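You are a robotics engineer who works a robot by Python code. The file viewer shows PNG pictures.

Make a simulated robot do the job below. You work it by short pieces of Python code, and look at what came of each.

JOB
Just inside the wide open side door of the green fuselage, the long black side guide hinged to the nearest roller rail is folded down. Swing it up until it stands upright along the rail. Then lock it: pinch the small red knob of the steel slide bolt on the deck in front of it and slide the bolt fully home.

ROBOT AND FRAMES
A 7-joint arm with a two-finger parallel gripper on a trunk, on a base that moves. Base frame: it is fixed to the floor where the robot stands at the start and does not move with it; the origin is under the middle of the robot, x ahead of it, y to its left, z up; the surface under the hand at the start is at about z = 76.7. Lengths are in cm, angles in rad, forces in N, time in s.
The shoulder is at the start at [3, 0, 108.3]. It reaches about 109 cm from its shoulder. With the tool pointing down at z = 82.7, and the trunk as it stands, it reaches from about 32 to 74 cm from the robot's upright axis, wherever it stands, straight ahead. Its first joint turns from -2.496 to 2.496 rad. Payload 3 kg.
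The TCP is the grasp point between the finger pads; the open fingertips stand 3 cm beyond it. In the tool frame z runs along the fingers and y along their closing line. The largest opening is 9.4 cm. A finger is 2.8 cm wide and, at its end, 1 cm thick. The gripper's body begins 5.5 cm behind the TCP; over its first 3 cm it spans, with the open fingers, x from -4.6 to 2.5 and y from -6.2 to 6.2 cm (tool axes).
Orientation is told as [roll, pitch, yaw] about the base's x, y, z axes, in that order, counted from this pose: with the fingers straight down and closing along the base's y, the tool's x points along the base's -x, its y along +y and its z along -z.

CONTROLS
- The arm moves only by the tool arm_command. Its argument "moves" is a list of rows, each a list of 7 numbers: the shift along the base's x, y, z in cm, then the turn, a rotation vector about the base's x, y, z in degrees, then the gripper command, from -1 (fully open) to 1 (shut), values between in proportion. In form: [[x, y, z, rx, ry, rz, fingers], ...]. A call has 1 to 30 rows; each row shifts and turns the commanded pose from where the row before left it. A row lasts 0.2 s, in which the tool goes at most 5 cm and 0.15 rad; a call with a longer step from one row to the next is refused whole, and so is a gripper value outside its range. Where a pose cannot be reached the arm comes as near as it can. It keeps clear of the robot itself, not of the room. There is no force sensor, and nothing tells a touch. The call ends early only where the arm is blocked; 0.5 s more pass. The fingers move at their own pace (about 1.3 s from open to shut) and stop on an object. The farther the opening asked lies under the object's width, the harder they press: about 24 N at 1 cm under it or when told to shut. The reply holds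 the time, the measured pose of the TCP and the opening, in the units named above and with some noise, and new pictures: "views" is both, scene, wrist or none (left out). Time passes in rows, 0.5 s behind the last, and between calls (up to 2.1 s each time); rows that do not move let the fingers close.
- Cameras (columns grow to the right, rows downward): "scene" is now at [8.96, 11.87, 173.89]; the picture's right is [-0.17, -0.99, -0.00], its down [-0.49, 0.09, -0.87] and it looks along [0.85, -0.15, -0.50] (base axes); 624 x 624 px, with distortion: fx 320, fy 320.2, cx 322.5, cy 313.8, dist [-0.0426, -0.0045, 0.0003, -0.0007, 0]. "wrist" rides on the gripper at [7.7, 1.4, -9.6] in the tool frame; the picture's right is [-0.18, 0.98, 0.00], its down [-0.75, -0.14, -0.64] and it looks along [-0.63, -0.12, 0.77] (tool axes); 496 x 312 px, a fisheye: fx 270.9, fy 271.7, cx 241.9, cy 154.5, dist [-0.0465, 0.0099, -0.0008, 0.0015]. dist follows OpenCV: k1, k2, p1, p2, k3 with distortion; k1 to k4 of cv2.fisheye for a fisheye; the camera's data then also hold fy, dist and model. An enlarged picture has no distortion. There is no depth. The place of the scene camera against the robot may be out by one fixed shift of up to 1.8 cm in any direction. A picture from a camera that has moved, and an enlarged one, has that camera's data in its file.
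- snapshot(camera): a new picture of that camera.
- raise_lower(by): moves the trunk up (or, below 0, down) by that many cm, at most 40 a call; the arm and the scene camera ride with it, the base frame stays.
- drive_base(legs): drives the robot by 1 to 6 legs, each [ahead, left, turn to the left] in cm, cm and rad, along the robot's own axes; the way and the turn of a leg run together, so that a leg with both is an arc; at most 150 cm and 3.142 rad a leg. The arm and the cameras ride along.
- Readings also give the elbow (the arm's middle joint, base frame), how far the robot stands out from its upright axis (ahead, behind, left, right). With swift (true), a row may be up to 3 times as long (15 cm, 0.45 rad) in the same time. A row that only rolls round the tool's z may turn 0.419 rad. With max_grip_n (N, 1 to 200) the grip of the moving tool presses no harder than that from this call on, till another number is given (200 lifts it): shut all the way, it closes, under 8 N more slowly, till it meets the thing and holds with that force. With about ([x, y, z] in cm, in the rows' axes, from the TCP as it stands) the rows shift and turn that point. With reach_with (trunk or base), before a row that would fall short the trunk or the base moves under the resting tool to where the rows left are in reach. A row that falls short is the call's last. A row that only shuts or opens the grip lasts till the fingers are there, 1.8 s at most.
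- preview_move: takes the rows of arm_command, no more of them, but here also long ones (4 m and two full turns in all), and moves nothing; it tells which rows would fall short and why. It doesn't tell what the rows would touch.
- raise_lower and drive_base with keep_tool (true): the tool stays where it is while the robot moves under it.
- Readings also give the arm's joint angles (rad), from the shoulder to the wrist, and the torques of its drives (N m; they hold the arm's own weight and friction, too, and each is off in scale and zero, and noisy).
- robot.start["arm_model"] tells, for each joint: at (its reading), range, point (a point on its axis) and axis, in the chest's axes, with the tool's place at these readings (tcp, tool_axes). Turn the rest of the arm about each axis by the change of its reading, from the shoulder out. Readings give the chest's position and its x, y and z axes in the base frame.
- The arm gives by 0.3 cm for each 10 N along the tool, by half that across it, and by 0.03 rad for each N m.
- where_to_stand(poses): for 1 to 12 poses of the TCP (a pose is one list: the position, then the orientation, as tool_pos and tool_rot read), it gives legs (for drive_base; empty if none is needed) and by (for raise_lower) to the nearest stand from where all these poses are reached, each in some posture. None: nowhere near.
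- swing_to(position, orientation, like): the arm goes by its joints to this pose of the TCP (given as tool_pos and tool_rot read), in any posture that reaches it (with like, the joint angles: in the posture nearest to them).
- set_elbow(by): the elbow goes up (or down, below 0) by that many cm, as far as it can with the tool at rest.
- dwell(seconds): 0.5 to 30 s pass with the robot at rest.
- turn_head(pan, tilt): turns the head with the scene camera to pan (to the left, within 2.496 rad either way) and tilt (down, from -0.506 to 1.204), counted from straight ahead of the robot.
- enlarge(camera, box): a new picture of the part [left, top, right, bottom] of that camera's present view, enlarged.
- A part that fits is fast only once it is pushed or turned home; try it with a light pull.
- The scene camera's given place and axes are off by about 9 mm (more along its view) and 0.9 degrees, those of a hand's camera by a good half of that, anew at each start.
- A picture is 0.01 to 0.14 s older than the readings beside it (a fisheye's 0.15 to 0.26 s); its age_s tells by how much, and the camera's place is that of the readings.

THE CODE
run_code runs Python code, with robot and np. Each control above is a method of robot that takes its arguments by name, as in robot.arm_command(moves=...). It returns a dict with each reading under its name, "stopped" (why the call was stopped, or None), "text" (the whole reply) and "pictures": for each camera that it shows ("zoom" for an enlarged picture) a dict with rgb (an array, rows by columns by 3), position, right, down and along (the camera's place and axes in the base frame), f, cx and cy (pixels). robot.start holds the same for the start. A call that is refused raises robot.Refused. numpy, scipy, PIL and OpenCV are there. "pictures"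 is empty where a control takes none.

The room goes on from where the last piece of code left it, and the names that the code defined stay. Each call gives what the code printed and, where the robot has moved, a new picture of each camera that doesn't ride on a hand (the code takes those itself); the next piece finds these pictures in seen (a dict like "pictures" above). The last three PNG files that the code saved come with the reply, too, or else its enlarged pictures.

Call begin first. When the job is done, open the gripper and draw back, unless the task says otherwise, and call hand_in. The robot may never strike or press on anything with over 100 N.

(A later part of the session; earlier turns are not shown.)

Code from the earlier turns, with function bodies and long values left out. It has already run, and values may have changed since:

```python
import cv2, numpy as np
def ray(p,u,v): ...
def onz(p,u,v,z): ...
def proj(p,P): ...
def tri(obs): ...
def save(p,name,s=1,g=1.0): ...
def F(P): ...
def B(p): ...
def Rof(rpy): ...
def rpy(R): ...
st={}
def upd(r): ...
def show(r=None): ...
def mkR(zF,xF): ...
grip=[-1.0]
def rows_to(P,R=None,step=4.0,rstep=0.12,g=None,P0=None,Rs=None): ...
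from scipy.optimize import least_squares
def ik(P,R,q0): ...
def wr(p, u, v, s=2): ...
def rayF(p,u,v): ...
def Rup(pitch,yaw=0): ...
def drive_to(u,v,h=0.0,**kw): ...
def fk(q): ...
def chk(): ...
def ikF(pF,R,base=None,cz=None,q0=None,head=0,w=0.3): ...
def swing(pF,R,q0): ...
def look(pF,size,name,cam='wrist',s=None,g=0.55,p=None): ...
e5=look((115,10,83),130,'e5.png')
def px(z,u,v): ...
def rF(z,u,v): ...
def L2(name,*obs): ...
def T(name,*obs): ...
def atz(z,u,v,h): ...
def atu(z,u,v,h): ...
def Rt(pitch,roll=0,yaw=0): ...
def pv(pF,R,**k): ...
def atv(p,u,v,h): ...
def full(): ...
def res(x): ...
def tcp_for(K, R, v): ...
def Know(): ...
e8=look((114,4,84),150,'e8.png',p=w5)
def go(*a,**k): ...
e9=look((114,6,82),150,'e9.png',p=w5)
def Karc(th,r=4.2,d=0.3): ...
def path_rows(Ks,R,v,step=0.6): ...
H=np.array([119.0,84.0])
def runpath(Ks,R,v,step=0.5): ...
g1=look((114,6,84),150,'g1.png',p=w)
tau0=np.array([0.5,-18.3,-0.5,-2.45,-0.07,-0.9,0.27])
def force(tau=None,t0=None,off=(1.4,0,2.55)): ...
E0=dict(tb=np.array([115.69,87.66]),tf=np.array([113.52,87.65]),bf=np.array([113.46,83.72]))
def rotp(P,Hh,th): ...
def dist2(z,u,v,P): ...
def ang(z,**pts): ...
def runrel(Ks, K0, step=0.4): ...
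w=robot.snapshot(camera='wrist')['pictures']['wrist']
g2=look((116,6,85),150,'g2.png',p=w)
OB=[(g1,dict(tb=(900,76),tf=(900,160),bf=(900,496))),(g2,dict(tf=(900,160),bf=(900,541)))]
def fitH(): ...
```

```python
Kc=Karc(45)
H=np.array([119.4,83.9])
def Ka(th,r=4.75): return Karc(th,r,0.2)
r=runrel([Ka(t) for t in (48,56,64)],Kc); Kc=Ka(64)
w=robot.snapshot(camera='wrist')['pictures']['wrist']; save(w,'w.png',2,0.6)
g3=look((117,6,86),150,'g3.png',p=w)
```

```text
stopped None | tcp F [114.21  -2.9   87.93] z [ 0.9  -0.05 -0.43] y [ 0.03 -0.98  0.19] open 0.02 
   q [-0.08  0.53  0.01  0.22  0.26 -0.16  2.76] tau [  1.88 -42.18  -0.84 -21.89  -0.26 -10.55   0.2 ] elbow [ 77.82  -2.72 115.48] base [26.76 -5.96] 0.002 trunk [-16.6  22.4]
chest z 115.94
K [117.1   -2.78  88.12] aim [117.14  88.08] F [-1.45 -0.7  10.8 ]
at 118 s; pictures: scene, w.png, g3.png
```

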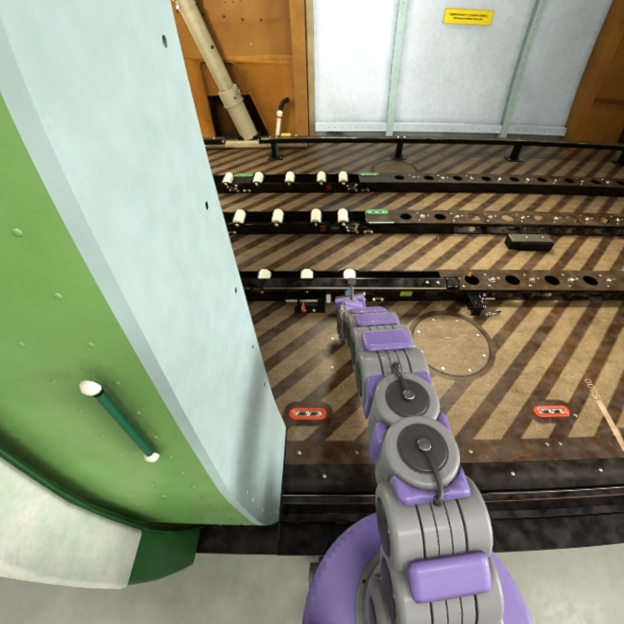

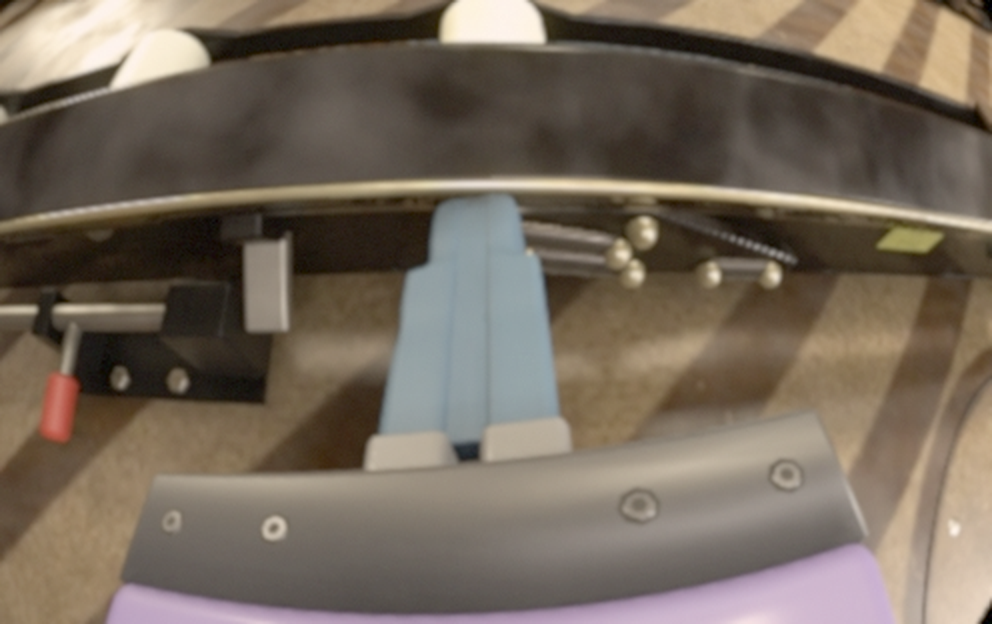

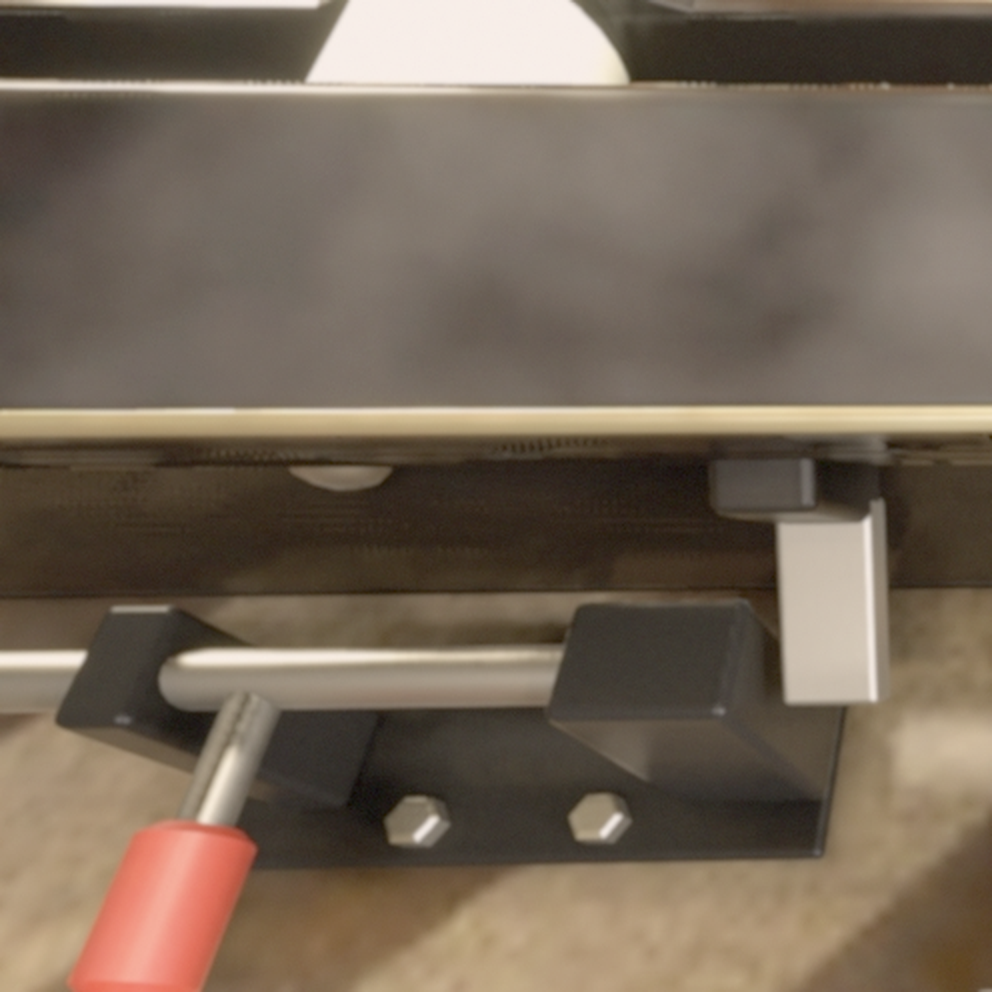

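```python
OB.append((g3,dict(tf=(900,88),bf=(900,428))))
x=fitH(); ang(g3,tf=(900,88),bf=(900,428))
r=runrel([Ka(72,4.7),Ka(80,4.65)],Kc); Kc=Ka(80,4.65)
w=robot.snapshot(camera='wrist')['pictures']['wrist']; save(w,'w.png',2,0.6)
g4=look((118,6,86),150,'g4.png',p=w)
```

```text
[119.28  83.89  17.9   38.52  63.87] [-0.93  0.66 -0.04 -0.24  0.24  0.18 -0.11  0.46 -0.18]
tf [61.72] [-0.]
bf [62.75] [-0.]
stopped None | tcp F [115.34  -2.68  88.21] z [ 0.91 -0.05 -0.42] y [ 0.03 -0.98  0.19] open 0.02 
   q [-0.1   0.55  0.02  0.2   0.27 -0.14  2.74] tau [  0.75 -19.12  -1.17  -2.95  -0.13  -0.9    0.24] elbow [ 77.81  -2.52 114.49] base [26.75 -5.96] 0.002 trunk [-16.6  22.4]
chest z 115.97
K [118.23  -2.56  88.38] aim [118.4   88.44] F [-0.42  0.4   0.52]
at 121 s; pictures: scene, w.png, g4.png
```

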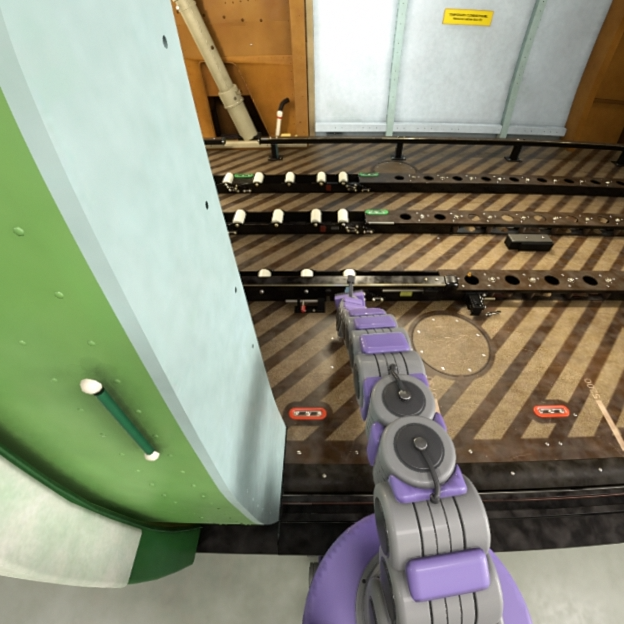

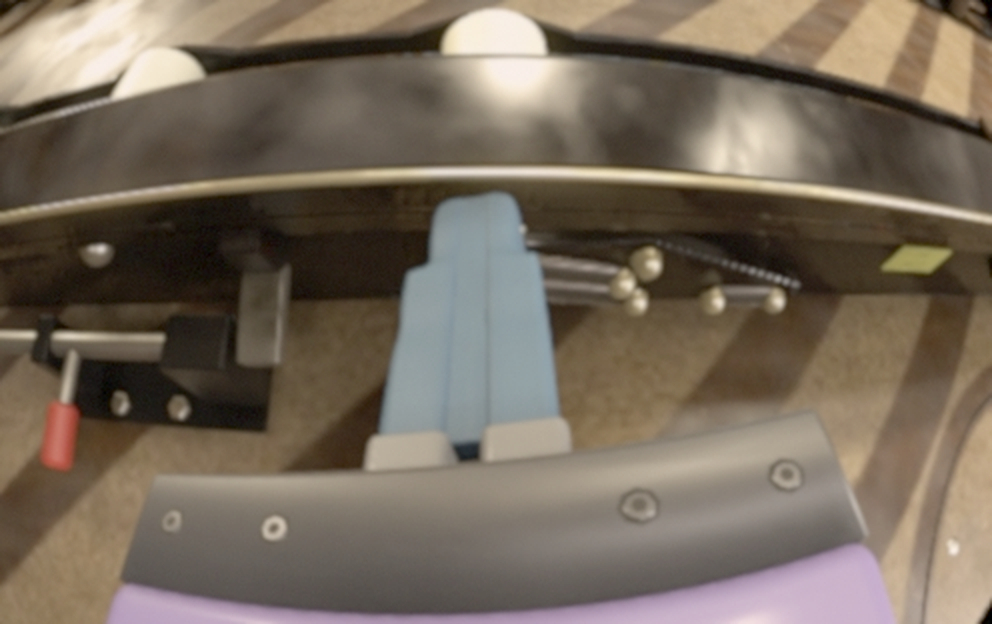

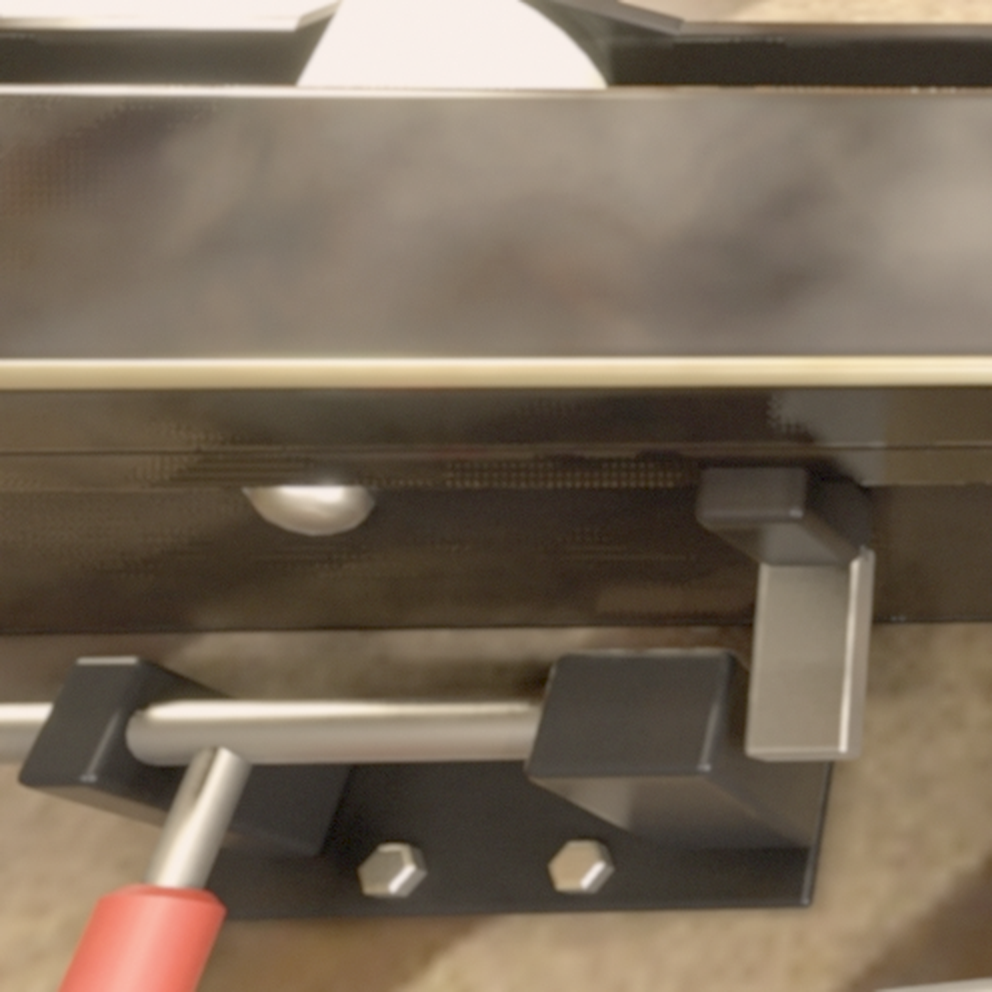

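```python
OB.append((g4,dict(tf=(900,90),bf=(900,372))))
x=fitH(); H=x[:2]; ang(g4,tf=(900,90),bf=(900,372))
```

```text
[119.16  83.97  18.34  39.45  65.51  79.65] [-1.13  0.89 -0.2  -0.21  0.21 -0.7   0.39  0.56 -0.19  0.27 -0.05]
tf [78.91] [-0.]
bf [79.74] [-0.]
at 121 s; pictures: none, as the robot has not moved
```

```python
tau0=np.array([0.75,-19.1,-1.0,-2.8,-0.1,-0.9,0.24])
for du in (0.4,0.3,0.25,0.25,0.2):
    Kn=Kc+np.array([du,0.0]); r=runrel([Kn],Kc,0.2); Kc=Kn
    f=force()
    if f[0]>10: break
w=robot.snapshot(camera='wrist')['pictures']['wrist']; save(w,'w.png',2,0.6)
g5=look((118.5,6,86),150,'g5.png',p=w)
```

```text
stopped None | tcp F [115.7   -2.95  88.08] z [ 0.91 -0.06 -0.42] y [ 0.03 -0.98  0.19] open 0.02 
   q [-0.1   0.55  0.02  0.18  0.28 -0.14  2.73] tau [  0.88 -20.03  -0.72  -4.83  -0.09  -1.33   0.32] elbow [ 77.98  -2.54 114.08] base [26.75 -5.96] 0.002 trunk [-16.6  22.4]
chest z 115.97
K [118.62  -2.83  88.25] aim [118.8   88.44] F [ 1.45 -0.38  1.07]
stopped None | tcp F [115.92  -2.94  88.08] z [ 0.91 -0.05 -0.42] y [ 0.03 -0.98  0.19] open 0.02 
   q [-0.11  0.56  0.02  0.18  0.28 -0.13  2.73] tau [  0.38 -21.86  -0.27  -4.05   0.03  -2.33   0.17] elbow [ 77.84  -2.44 114.16] base [26.75 -5.96] 0.002 trunk [-16.6  22.4]
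chest z 115.97
K [118.84  -2.81  88.25] aim [119.1   88.44] F [ 1.63 -0.36  0.75]
stopped None | tcp F [116.44  -3.05  88.18] z [ 0.91 -0.05 -0.42] y [ 0.03 -0.98  0.19] open 0.02 
   q [-0.12  0.56  0.03  0.17  0.29 -0.12  2.72] tau [  0.29 -19.56  -1.25  -2.84  -0.01  -1.09   0.29] elbow [ 78.41  -2.35 113.59] base [26.75 -5.96] 0.002 trunk [-16.6  22.4]
chest z 115.97
K [119.35  -2.91  88.34] aim [119.35  88.44] F [-0.61  0.11  0.35]
stopped None | tcp F [116.46  -3.02  88.34] z [ 0.91 -0.05 -0.42] y [ 0.03 -0.98  0.19] open 0.02 
   q [-0.12  0.56  0.03  0.17  0.29 -0.12  2.71] tau [ -0.03 -20.05  -0.87  -4.23  -0.05  -1.41   0.17] elbow [ 77.91  -2.11 113.45] base [26.75 -5.96] 0.002 trunk [-16.6  22.4]
chest z 115.97
K [119.36  -2.89  88.51] aim [119.6   88.44] F [ 1.37  0.39 -0.37]
stopped None | tcp F [116.58  -2.89  88.25] z [ 0.91 -0.05 -0.42] y [ 0.03 -0.98  0.19] open 0.02 
   q [-0.04  0.57 -0.02  0.16  0.39 -0.12  2.62] tau [  0.08 -20.21  -1.03  -7.51  -0.22  -1.38   0.2 ] elbow [ 78.1   -2.84 113.34] base [26.73 -5.97] 0.004 trunk [-16.6  22.4]
chest z 116.06
K [119.49  -2.75  88.44] aim [119.8   88.44] F [ 9.97 -0.25 -4.01]
at 128 s; pictures: scene, w.png, g5.png
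```

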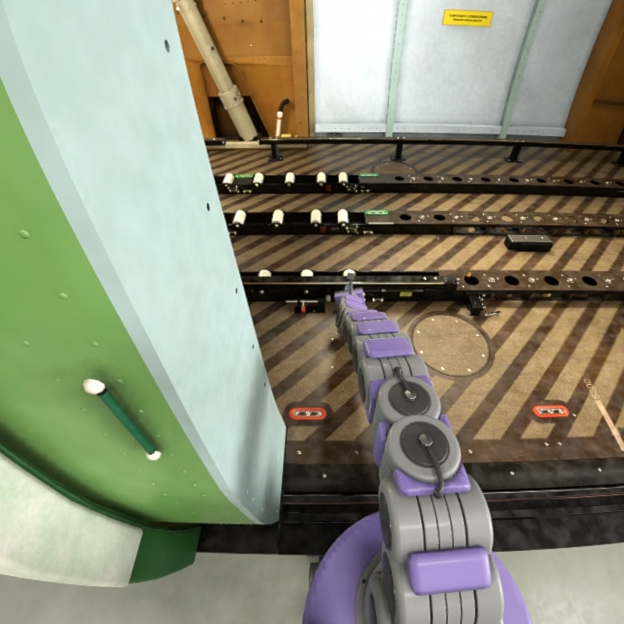

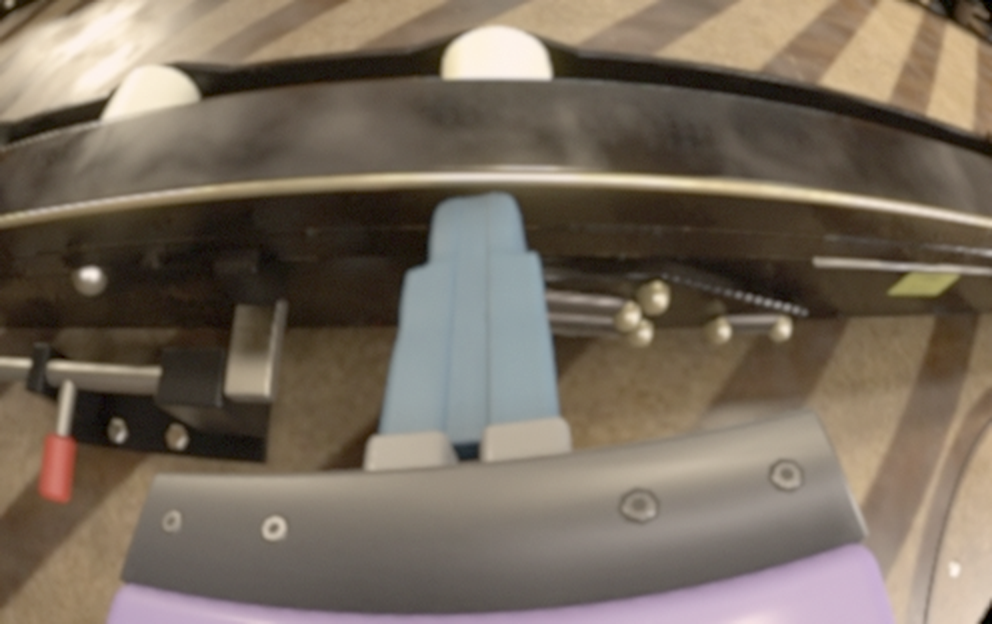

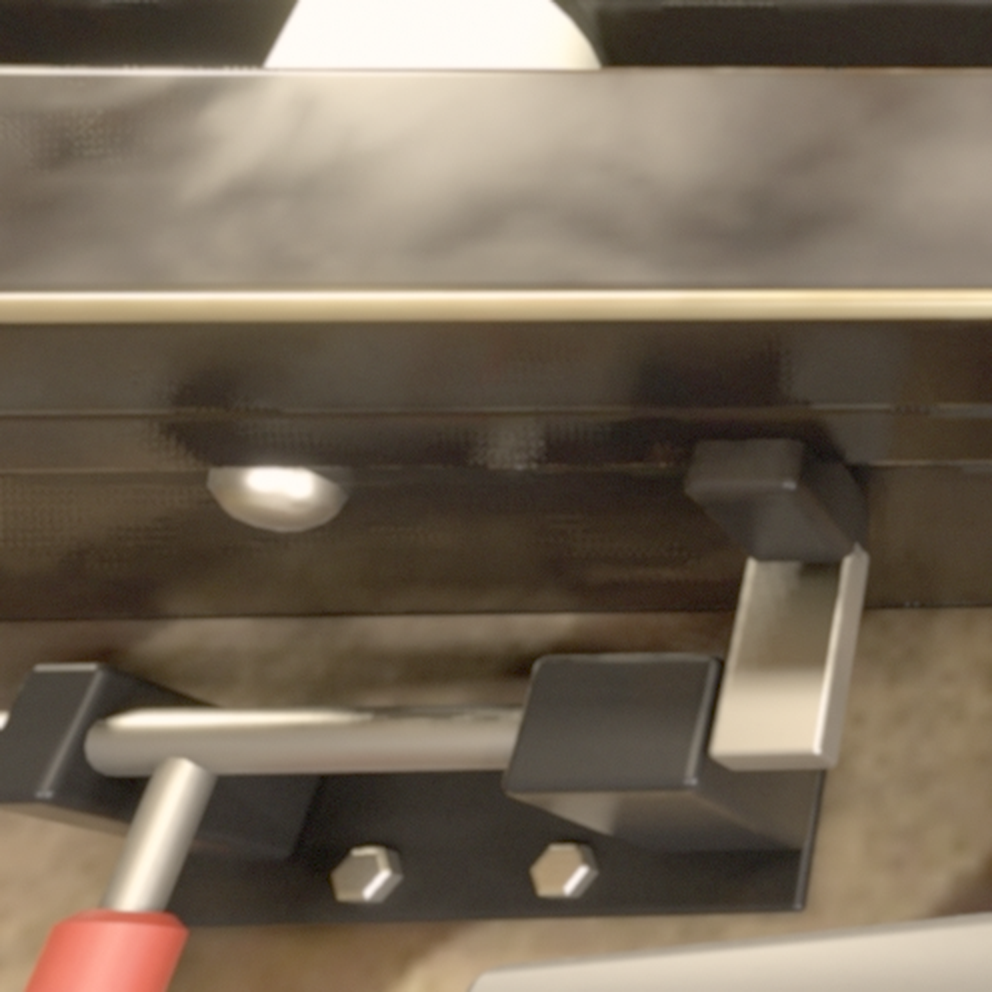

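```python
OB.append((g5,dict(tf=(900,68),bf=(900,303))))
x=fitH(); ang(g5,tf=(900,68),bf=(900,303))
Kn=Kc+np.array([0.2,0.0]); r=runrel([Kn],Kc,0.2); Kc=Kn
g6=look((118.5,6,86),150,'g6.png')
Kn=Kc+np.array([-3,0.0]); r=runrel([Kn],Kc,0.6); Kc=Kn
g7=look((118.5,8,84),150,'g7.png')
```

```text
[119.16  83.97  18.35  39.45  65.52  79.67  91.79] [-1.13  0.89 -0.2  -0.21  0.2  -0.7   0.39  0.55 -0.18  0.01 -0.    0.27
 -0.05]
tf [91.67] [-0.]
bf [91.78] [-0.]
stopped None | tcp F [116.59  -2.88  88.3 ] z [ 0.91 -0.06 -0.42] y [ 0.03 -0.98  0.19] open 0.02 
   q [-0.04  0.57 -0.02  0.15  0.4  -0.12  2.62] tau [  1.   -22.01  -1.64 -14.1   -0.35  -0.63   0.32] elbow [ 77.96  -2.75 113.18] base [26.75 -5.97] 0.002 trunk [-16.6  22.4]
chest z 116.14
K [119.44  -2.72  88.53] aim [120.    88.44] F [-20.84  -1.03  13.58]
stopped None | tcp F [113.99  -3.11  88.21] z [ 0.91 -0.05 -0.42] y [ 0.03 -0.98  0.19] open 0.02 
   q [ 0.04  0.54 -0.08  0.22  0.36 -0.17  2.69] tau [  0.78 -19.2   -1.63  -3.36  -0.1   -0.69   0.19] elbow [ 77.49  -3.54 115.52] base [26.75 -5.96] 0.002 trunk [-16.6  22.4]
chest z 116.14
K [116.85  -2.99  88.43] aim [117.    88.44] F [-0.19 -0.23  0.16]
at 131 s; pictures: scene, g6.png, g7.png
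```

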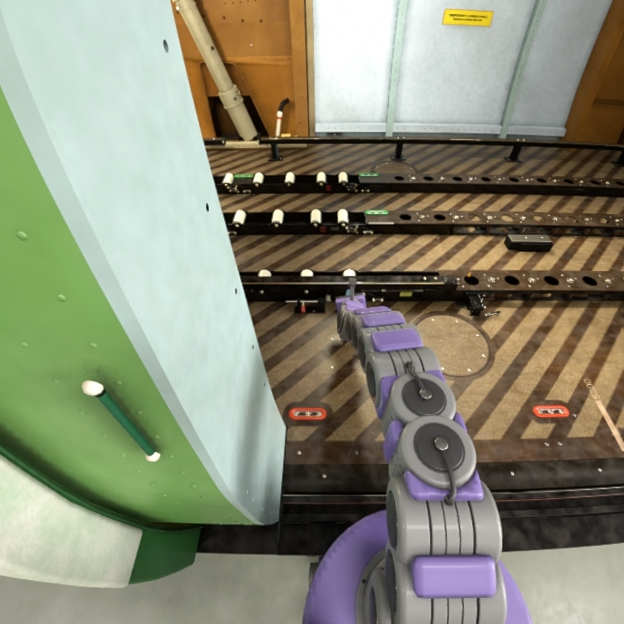

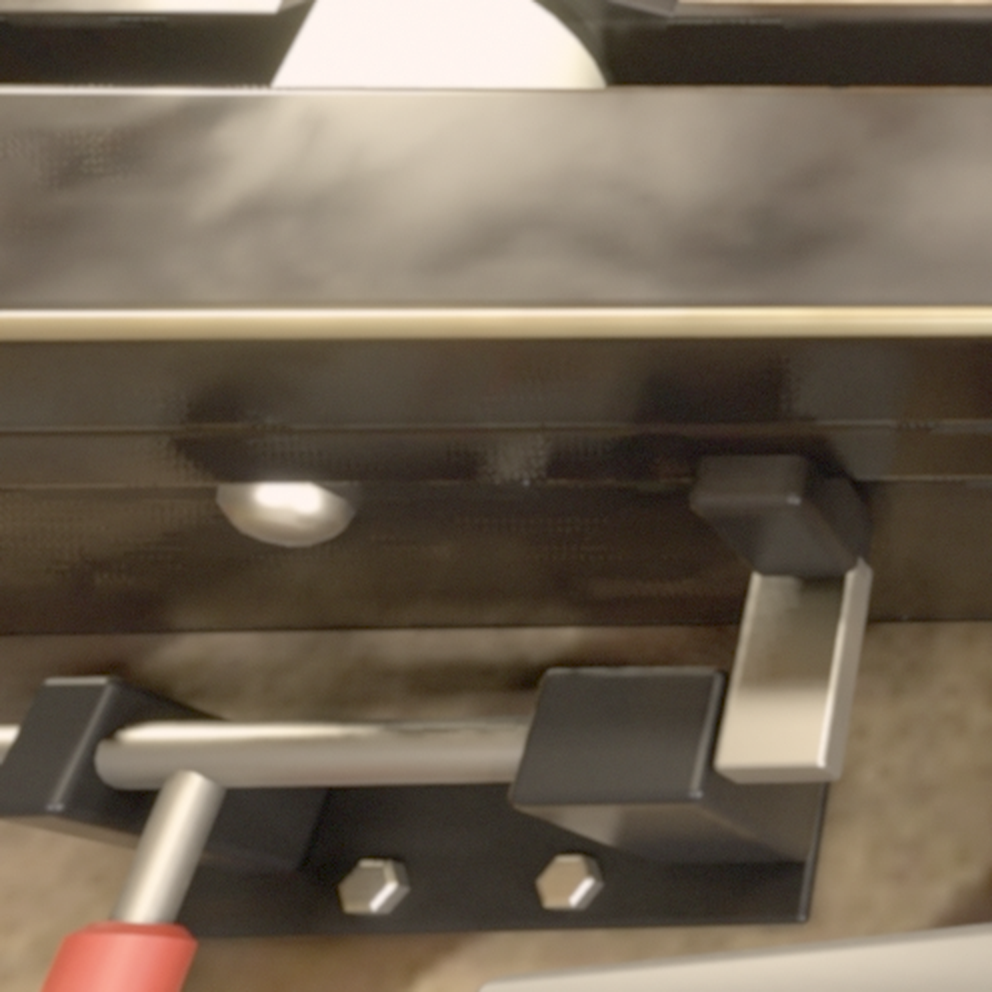

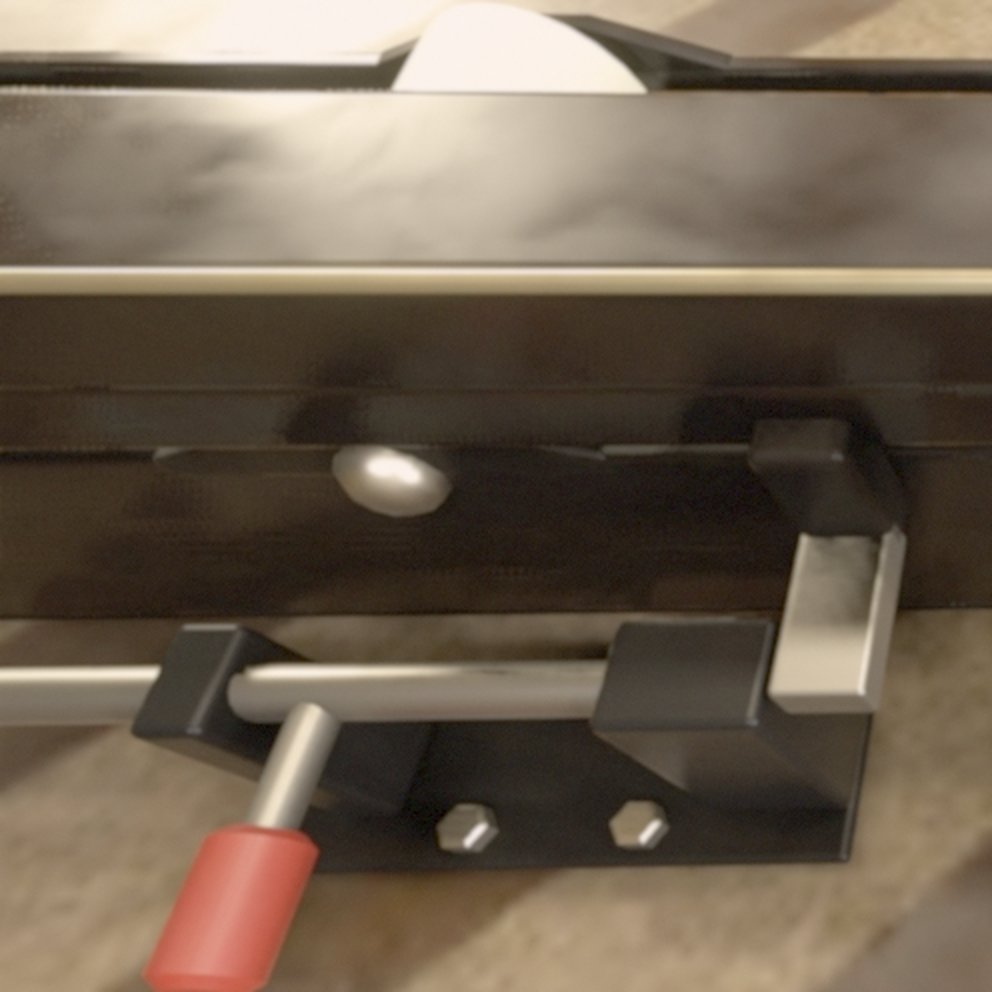

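```python
ang(g7,tf=(900,92),bf=(900,280))
T('Rpost top FL',(g7,592,727),(g5,503,792),(g2,543,668))
T('Rpost top FR',(g7,757,722),(g5,695,785),(g2,716,664))
T('Lpost top FR',(g7,200,733),(g2,113,673),(g3,123,718))
T('tongue FL',(g7,770,695),(g5,711,755))
T('tongue FR',(g7,865,695),(g5,820,753))
T('knob end',(e9,52,672),(e8,45,803),(e5,325,793),(g1,92,772))
T('knob mid',(e9,100,600),(e8,66,738),(e5,349,728),(g1,127,695),(g2,155,862))
RK=Rt(25,0,3)
for tgt in [(104,13.5,90),(106,13.5,84),(111,13.5,83),(111,9,83)]:
  for RR in (Rt(25,0,0),Rt(25,0,4),Rt(32,0,2)):
    q,e,pts=ikF(tgt,RR,w=0.1); print(tgt,q,round(e,2),'v at u=45,70',np.interp([45,70],pts[:,0],pts[:,1]))
```

```text
tf [80.22] [-0.]
bf [89.01] [-0.]
Rpost top FL [115.69   8.93  82.67] [0.03, 0.03, 0.06]
Rpost top FR [115.67   6.1   82.66] [0.02, 0.01, 0.02]
Lpost top FR [116.28  16.53  81.93] [0.09, 0.03, 0.1]
tongue FL [115.99   5.72  83.13] [0.02, 0.02]
tongue FR [115.99   4.15  82.98] [0.01, 0.01]
knob end [111.47  13.84  82.5 ] [0.11, 0.09, 0.1, 0.08]
knob mid [112.58  13.6   82.73] [0.15, 0.09, 0.12, 0.02, 0.04]
(104, 13.5, 90) [-0.25  0.47 -0.11  0.33  0.6  -0.26  2.93] 0.0 v at u=45,70 [-2.27  9.41]
(104, 13.5, 90) [-0.21  0.47 -0.12  0.34  0.47 -0.26  3.  ] 0.0 v at u=45,70 [-2.88  8.08]
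(104, 13.5, 90) [-0.24  0.45 -0.1   0.33  0.59 -0.2   2.89] 0.0 v at u=45,70 [-2.53  8.3 ]
(106, 13.5, 84) [-0.22  0.54 -0.1   0.26  0.61 -0.24  2.84] 0.0 v at u=45,70 [-2.81  7.8 ]
(106, 13.5, 84) [-0.18  0.54 -0.12  0.27  0.48 -0.24  2.91] 0.0 v at u=45,70 [-3.51  6.37]
(106, 13.5, 84) [-0.21  0.52 -0.09  0.26  0.63 -0.18  2.79] 0.0 v at u=45,70 [-2.94  6.9 ]
(111, 13.5, 83) [-0.23  0.6  -0.07  0.16  0.73 -0.18  2.61] 0.0 v at u=45,70 [-2.72  6.39]
(111, 13.5, 83) [-0.18  0.59 -0.09  0.17  0.57 -0.17  2.72] 0.0 v at u=45,70 [-3.51  4.92]
(111, 13.5, 83) [-0.25  0.58 -0.04  0.16  0.85 -0.11  2.47] 0.0 v at u=45,70 [-2.28  6.05]
(111, 9, 83) [-0.13  0.58 -0.09  0.19  0.56 -0.19  2.75] 0.0 v at u=45,70 [-4.19  3.  ]
(111, 9, 83) [-0.08  0.58 -0.1   0.19  0.41 -0.18  2.84] 0.0 v at u=45,70 [-5.01  1.52]
(111, 9, 83) [-0.14  0.57 -0.07  0.18  0.62 -0.12  2.66] 0.0 v at u=45,70 [-3.99  2.56]
at 131 s; pictures: none, as the robot has not moved
```

```python
def armclear():
    Rc=st['chest axes'].T; pts=np.array([F(Rc@p+st['chest position']) for p in fk(st['joint angles'])[2]])
    print('arm v at u=45,60,71:',np.interp([45,60,71],pts[:,0],pts[:,1]),'chest z',st['chest position'][2])
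RK=Rt(25,0,3)
r=go((107,-1,89),Rt(25,-12,-3),step=2,g=0.0)
r=go((106.5,7,88),Rt(25,-6,0),step=2); full(); armclear()
if pv((106.5,13.4,87),RK):
    r=go((106.5,13.4,87),RK,step=2); full(); armclear()
w=robot.snapshot(camera='wrist')['pictures']['wrist']; save(w,'w.png',2,0.6)
k1=look((114,11,82.5),170,'k1.png',p=w)
```

```text
stopped None | tcp F [106.95  -0.89  89.18] z [ 0.91 -0.04 -0.42] y [ 0.04 -0.98  0.19] open 4.75 
   q [ 0.06  0.47 -0.16  0.34  0.38 -0.26  2.84] tau [  0.15 -17.35  -0.55  -1.73   0.11  -0.97   0.28] elbow [ 75.23  -0.84 119.54] base [26.75 -5.96] 0.002 trunk [-16.6  22.4]
stopped None | tcp F [106.51   7.05  87.91] z [ 0.91 -0.   -0.42] y [ 0.04 -0.99  0.09] open 4.75 
   q [-0.04  0.49 -0.17  0.32  0.5  -0.25  2.87] tau [  0.8  -17.13  -0.71  -1.9   -0.14  -0.9    0.28] elbow [ 74.61   4.54 118.23] base [26.75 -5.96] 0.002 trunk [-16.6  22.4]
chest z 116.23
arm v at u=45,60,71: [-5.38 -0.66  3.66] chest z 116.23
every row is in reach
stopped None | tcp F [106.4   13.37  86.95] z [ 0.9   0.05 -0.43] y [ 0.05 -1.   -0.  ] open 4.75 
   q [-0.1   0.51 -0.19  0.29  0.57 -0.24  2.89] tau [  0.75 -18.25  -0.95  -2.07  -0.39  -0.89   0.34] elbow [ 73.75   8.12 116.41] base [26.75 -5.96] 0.002 trunk [-16.6  22.4]
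chest z 116.23
arm v at u=45,60,71: [-4.59  1.26  6.74] chest z 116.23
at 136 s; pictures: scene, w.png, k1.png
```

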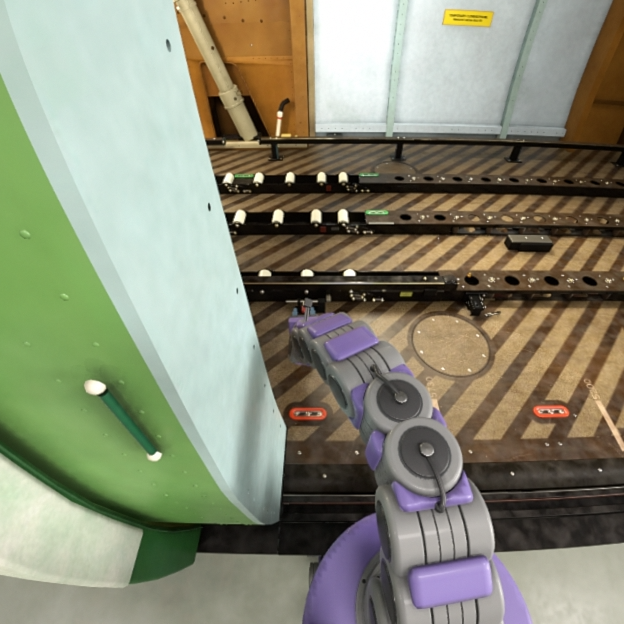

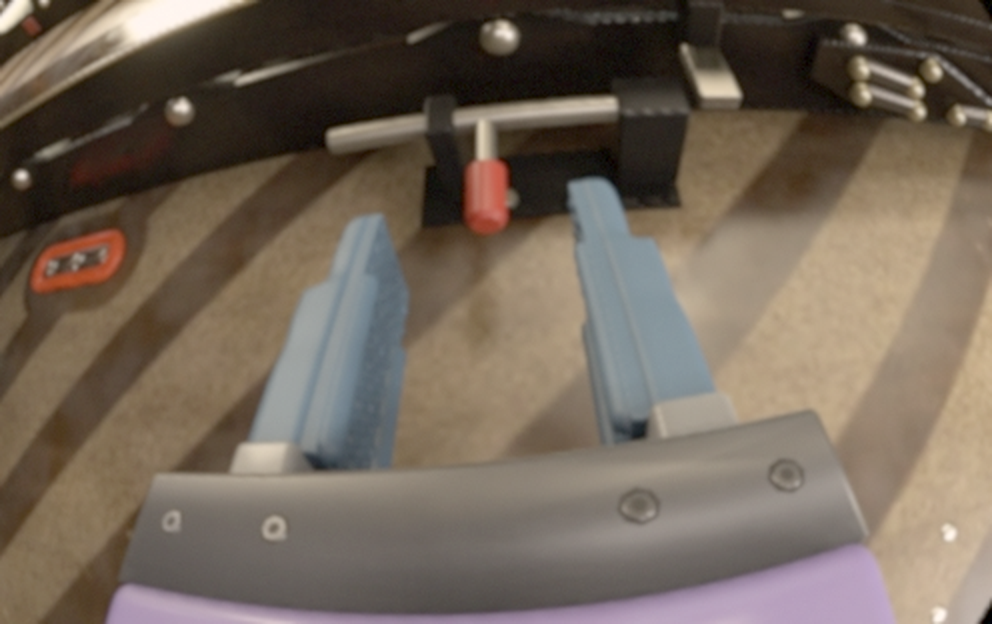

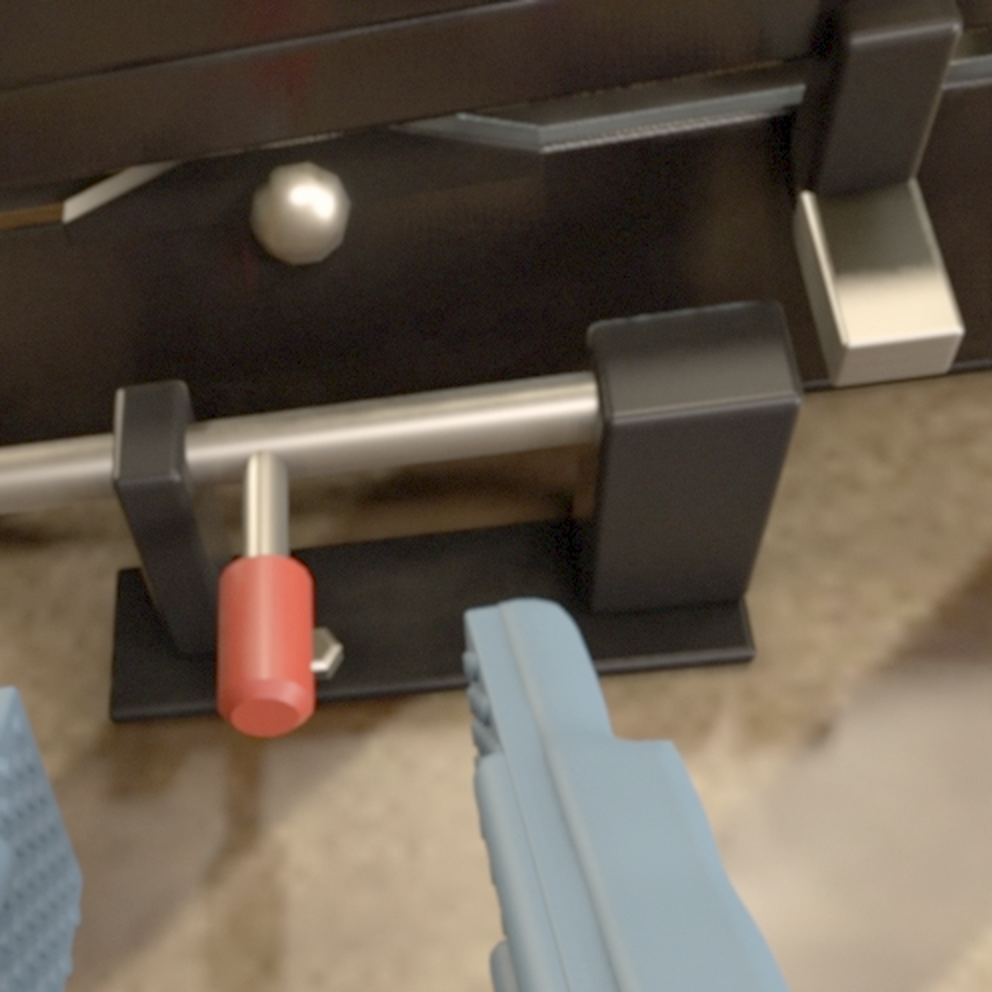

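```python
ke=T('knob end',(k1,265,715),(e9,52,672),(e8,45,803),(e5,325,793))
ks=T('stem root',(k1,265,466),(g7,316,716),(g5,185,772),(g2,247,662))
T('Rpost top FL',(k1,606,417),(g7,592,727),(g5,503,792))
T('Rpost top FR',(k1,800,396),(g7,757,722),(g5,695,785))
T('tongue FL',(k1,841,345),(g7,770,695))
T('tongue FR',(k1,962,332),(g7,865,695))
T('tongue FL low',(k1,836,385),(g7,779,711))
T('Lpost top FR',(k1,180,477),(g7,200,733))
L2('bolt axis',(k1,450,424),(g7,480,690),(g5,380,740),(g2,400,637),(g3,400,678))
print(atu(k1,218,640,112.5),atu(k1,313,640,112.5))
```

```text
knob end [111.38  13.79  82.54] [0.09, 0.13, 0.03, 0.08]
stem root [116.09  13.79  82.59] [0.13, 0.07, 0.13, 0.07]
Rpost top FL [115.46   8.57  83.2 ] [0.09, 0.03, 0.07]
Rpost top FR [115.46   5.84  83.1 ] [0.13, 0.06, 0.08]
tongue FL [115.61   5.36  83.76] [0.09, 0.09]
tongue FR [115.55   3.78  83.74] [0.1, 0.1]
tongue FL low [115.47   5.37  83.25] [0.15, 0.15]
Lpost top FR [115.53  15.01  83.17] [0.1, 0.1]
bolt axis [116.83  82.01] [0.01, 0.01, 0.03, 0.06, 0.09]
[112.5   14.45  82.81] [112.5   13.07  82.54]
at 136 s; pictures: none, as the robot has not moved
```

```python
RK=Rt(25,0,1)
r=go((107.5,13.75,84.6),RK,step=1.0,g=0.15)
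if pv((111.3,13.75,83.1),RK):
    r=go((111.3,13.75,83.1),RK,step=0.7)
full(); show(); armclear()
w=robot.snapshot(camera='wrist')['pictures']['wrist']; save(w,'w.png',2,0.6)
k2=look((114,12,82.5),200,'k2.png',p=w)
```

```text
stopped None | tcp F [107.66  13.76  84.52] z [ 0.91  0.02 -0.42] y [ 0.02 -1.    0.  ] open 4.05 
   q [-0.16  0.54 -0.14  0.25  0.64 -0.23  2.79] tau [  1.5  -17.98  -1.41  -1.23  -0.35  -0.74   0.3 ] elbow [ 73.88   8.59 113.56] base [26.75 -5.96] 0.002 trunk [-16.6  22.4]
every row is in reach
stopped None | tcp F [111.37  13.69  83.08] z [ 0.91  0.02 -0.42] y [ 0.02 -1.    0.  ] open 4.05 
   q [-0.29  0.59 -0.03  0.17  0.63 -0.17  2.7 ] tau [  0.95 -18.12  -1.13  -2.81  -0.44  -0.66   0.24] elbow [ 75.08   8.55 109.78] base [26.75 -5.96] 0.002 trunk [-16.6  22.4]
chest z 116.07
stopped None | tcp F [111.4   13.69  83.07] z [ 0.91  0.02 -0.42] y [ 0.02 -1.    0.  ] open 4.05 
   q [-0.29  0.59 -0.03  0.17  0.63 -0.17  2.7 ] tau [  0.35 -18.77  -0.96  -2.41  -0.31  -0.88   0.17] elbow [ 75.08   8.55 109.78] base [26.75 -5.96] 0.002 trunk [-16.6  22.4]
arm v at u=45,60,71: [-1.49  3.6   7.55] chest z 116.07
at 139 s; pictures: scene, w.png, k2.png
```

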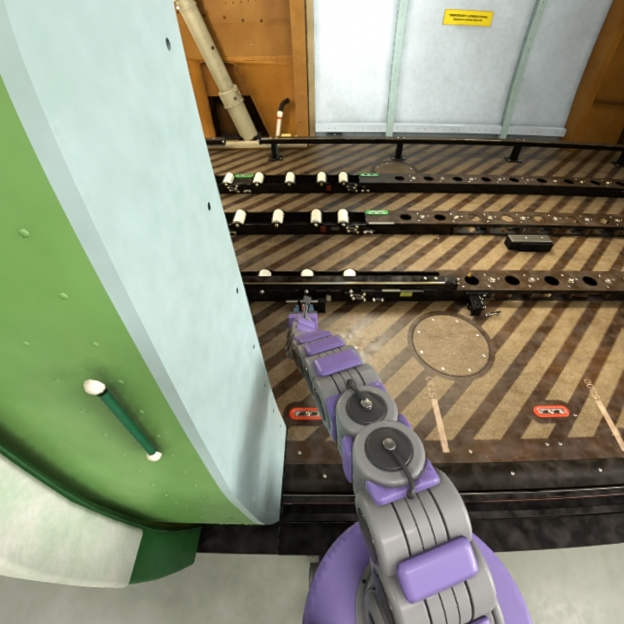

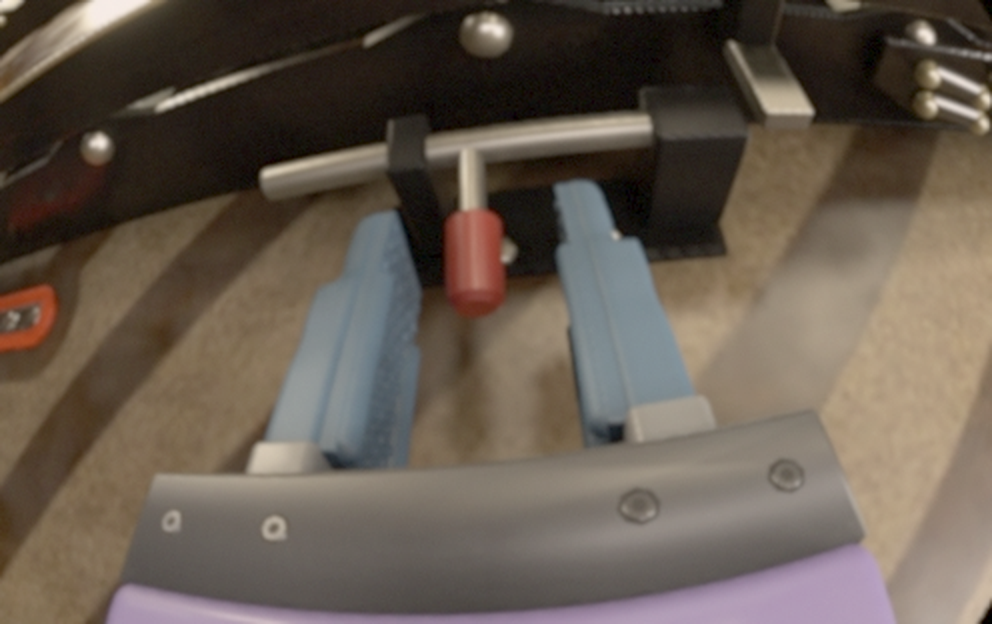

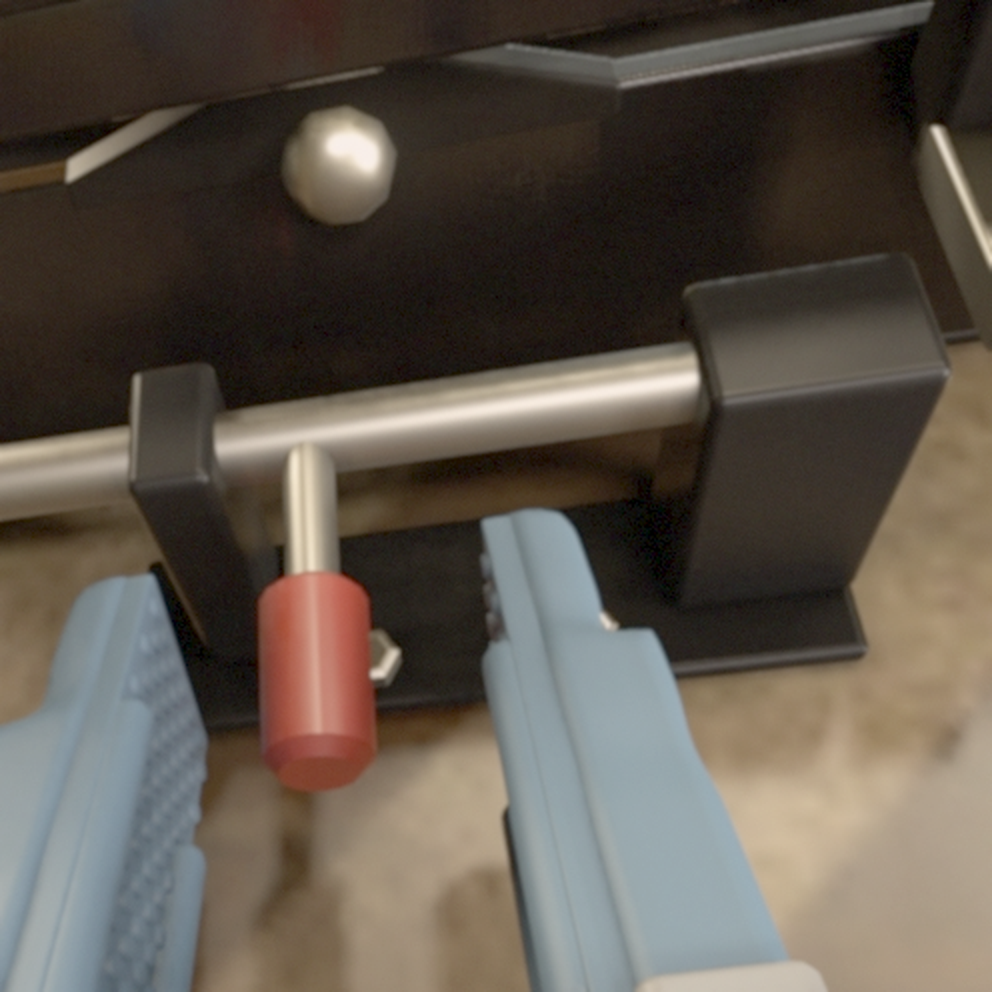

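```python
kc=(atu(k2,261,680,112.3)+atu(k2,373,670,112.3))/2; print(kc, Rof(st['tool_rot']).T@(B(kc)-st['tool_pos']))
dv=float(np.clip(kc[1]-F(st['tool_pos'])[1],-0.3,0.3)); print(dv)
tauK=np.array([0.65,-18.4,-1.05,-2.6,-0.37,-0.77,0.2])
D=B([0,dv,0])
r=upd(robot.arm_command(moves=[[*map(float,D),0,0,0,0.15],[0,0,0,0,0,0,0.15]],views='none'))
grip[0]=1.0
r=upd(robot.arm_command(moves=[[0,0,0,0,0,0,1.0]]+[[0,0,0,0,0,0,1.0]]*3,views='none',max_grip_n=20)); show(r)
full(); print(force(t0=tauK,off=(0,0,1.3)))
w=robot.snapshot(camera='wrist')['pictures']['wrist']; save(w,'w.png',2,0.6)
k3=look((114,10,82.5),220,'k3.png',p=w)
```

```text
[112.3   13.76  83.18] [ 0.48 -0.06  0.77]
0.07785452417169125
stopped None | tcp F [111.37  13.74  83.02] z [ 0.9   0.   -0.43] y [ 0. -1. -0.] open 1.42 
   q [-0.32  0.59 -0.01  0.16  0.67 -0.17  2.68] tau [  2.87 -27.3   -0.04  -1.37  -0.63  -4.26   0.3 ] elbow [ 74.82   8.91 109.79] base [26.78 -5.98] 0.002 trunk [-16.6  22.4]
chest z 116.01
[-27.55  -5.98  18.88]
at 142 s; pictures: scene, w.png, k3.png
```

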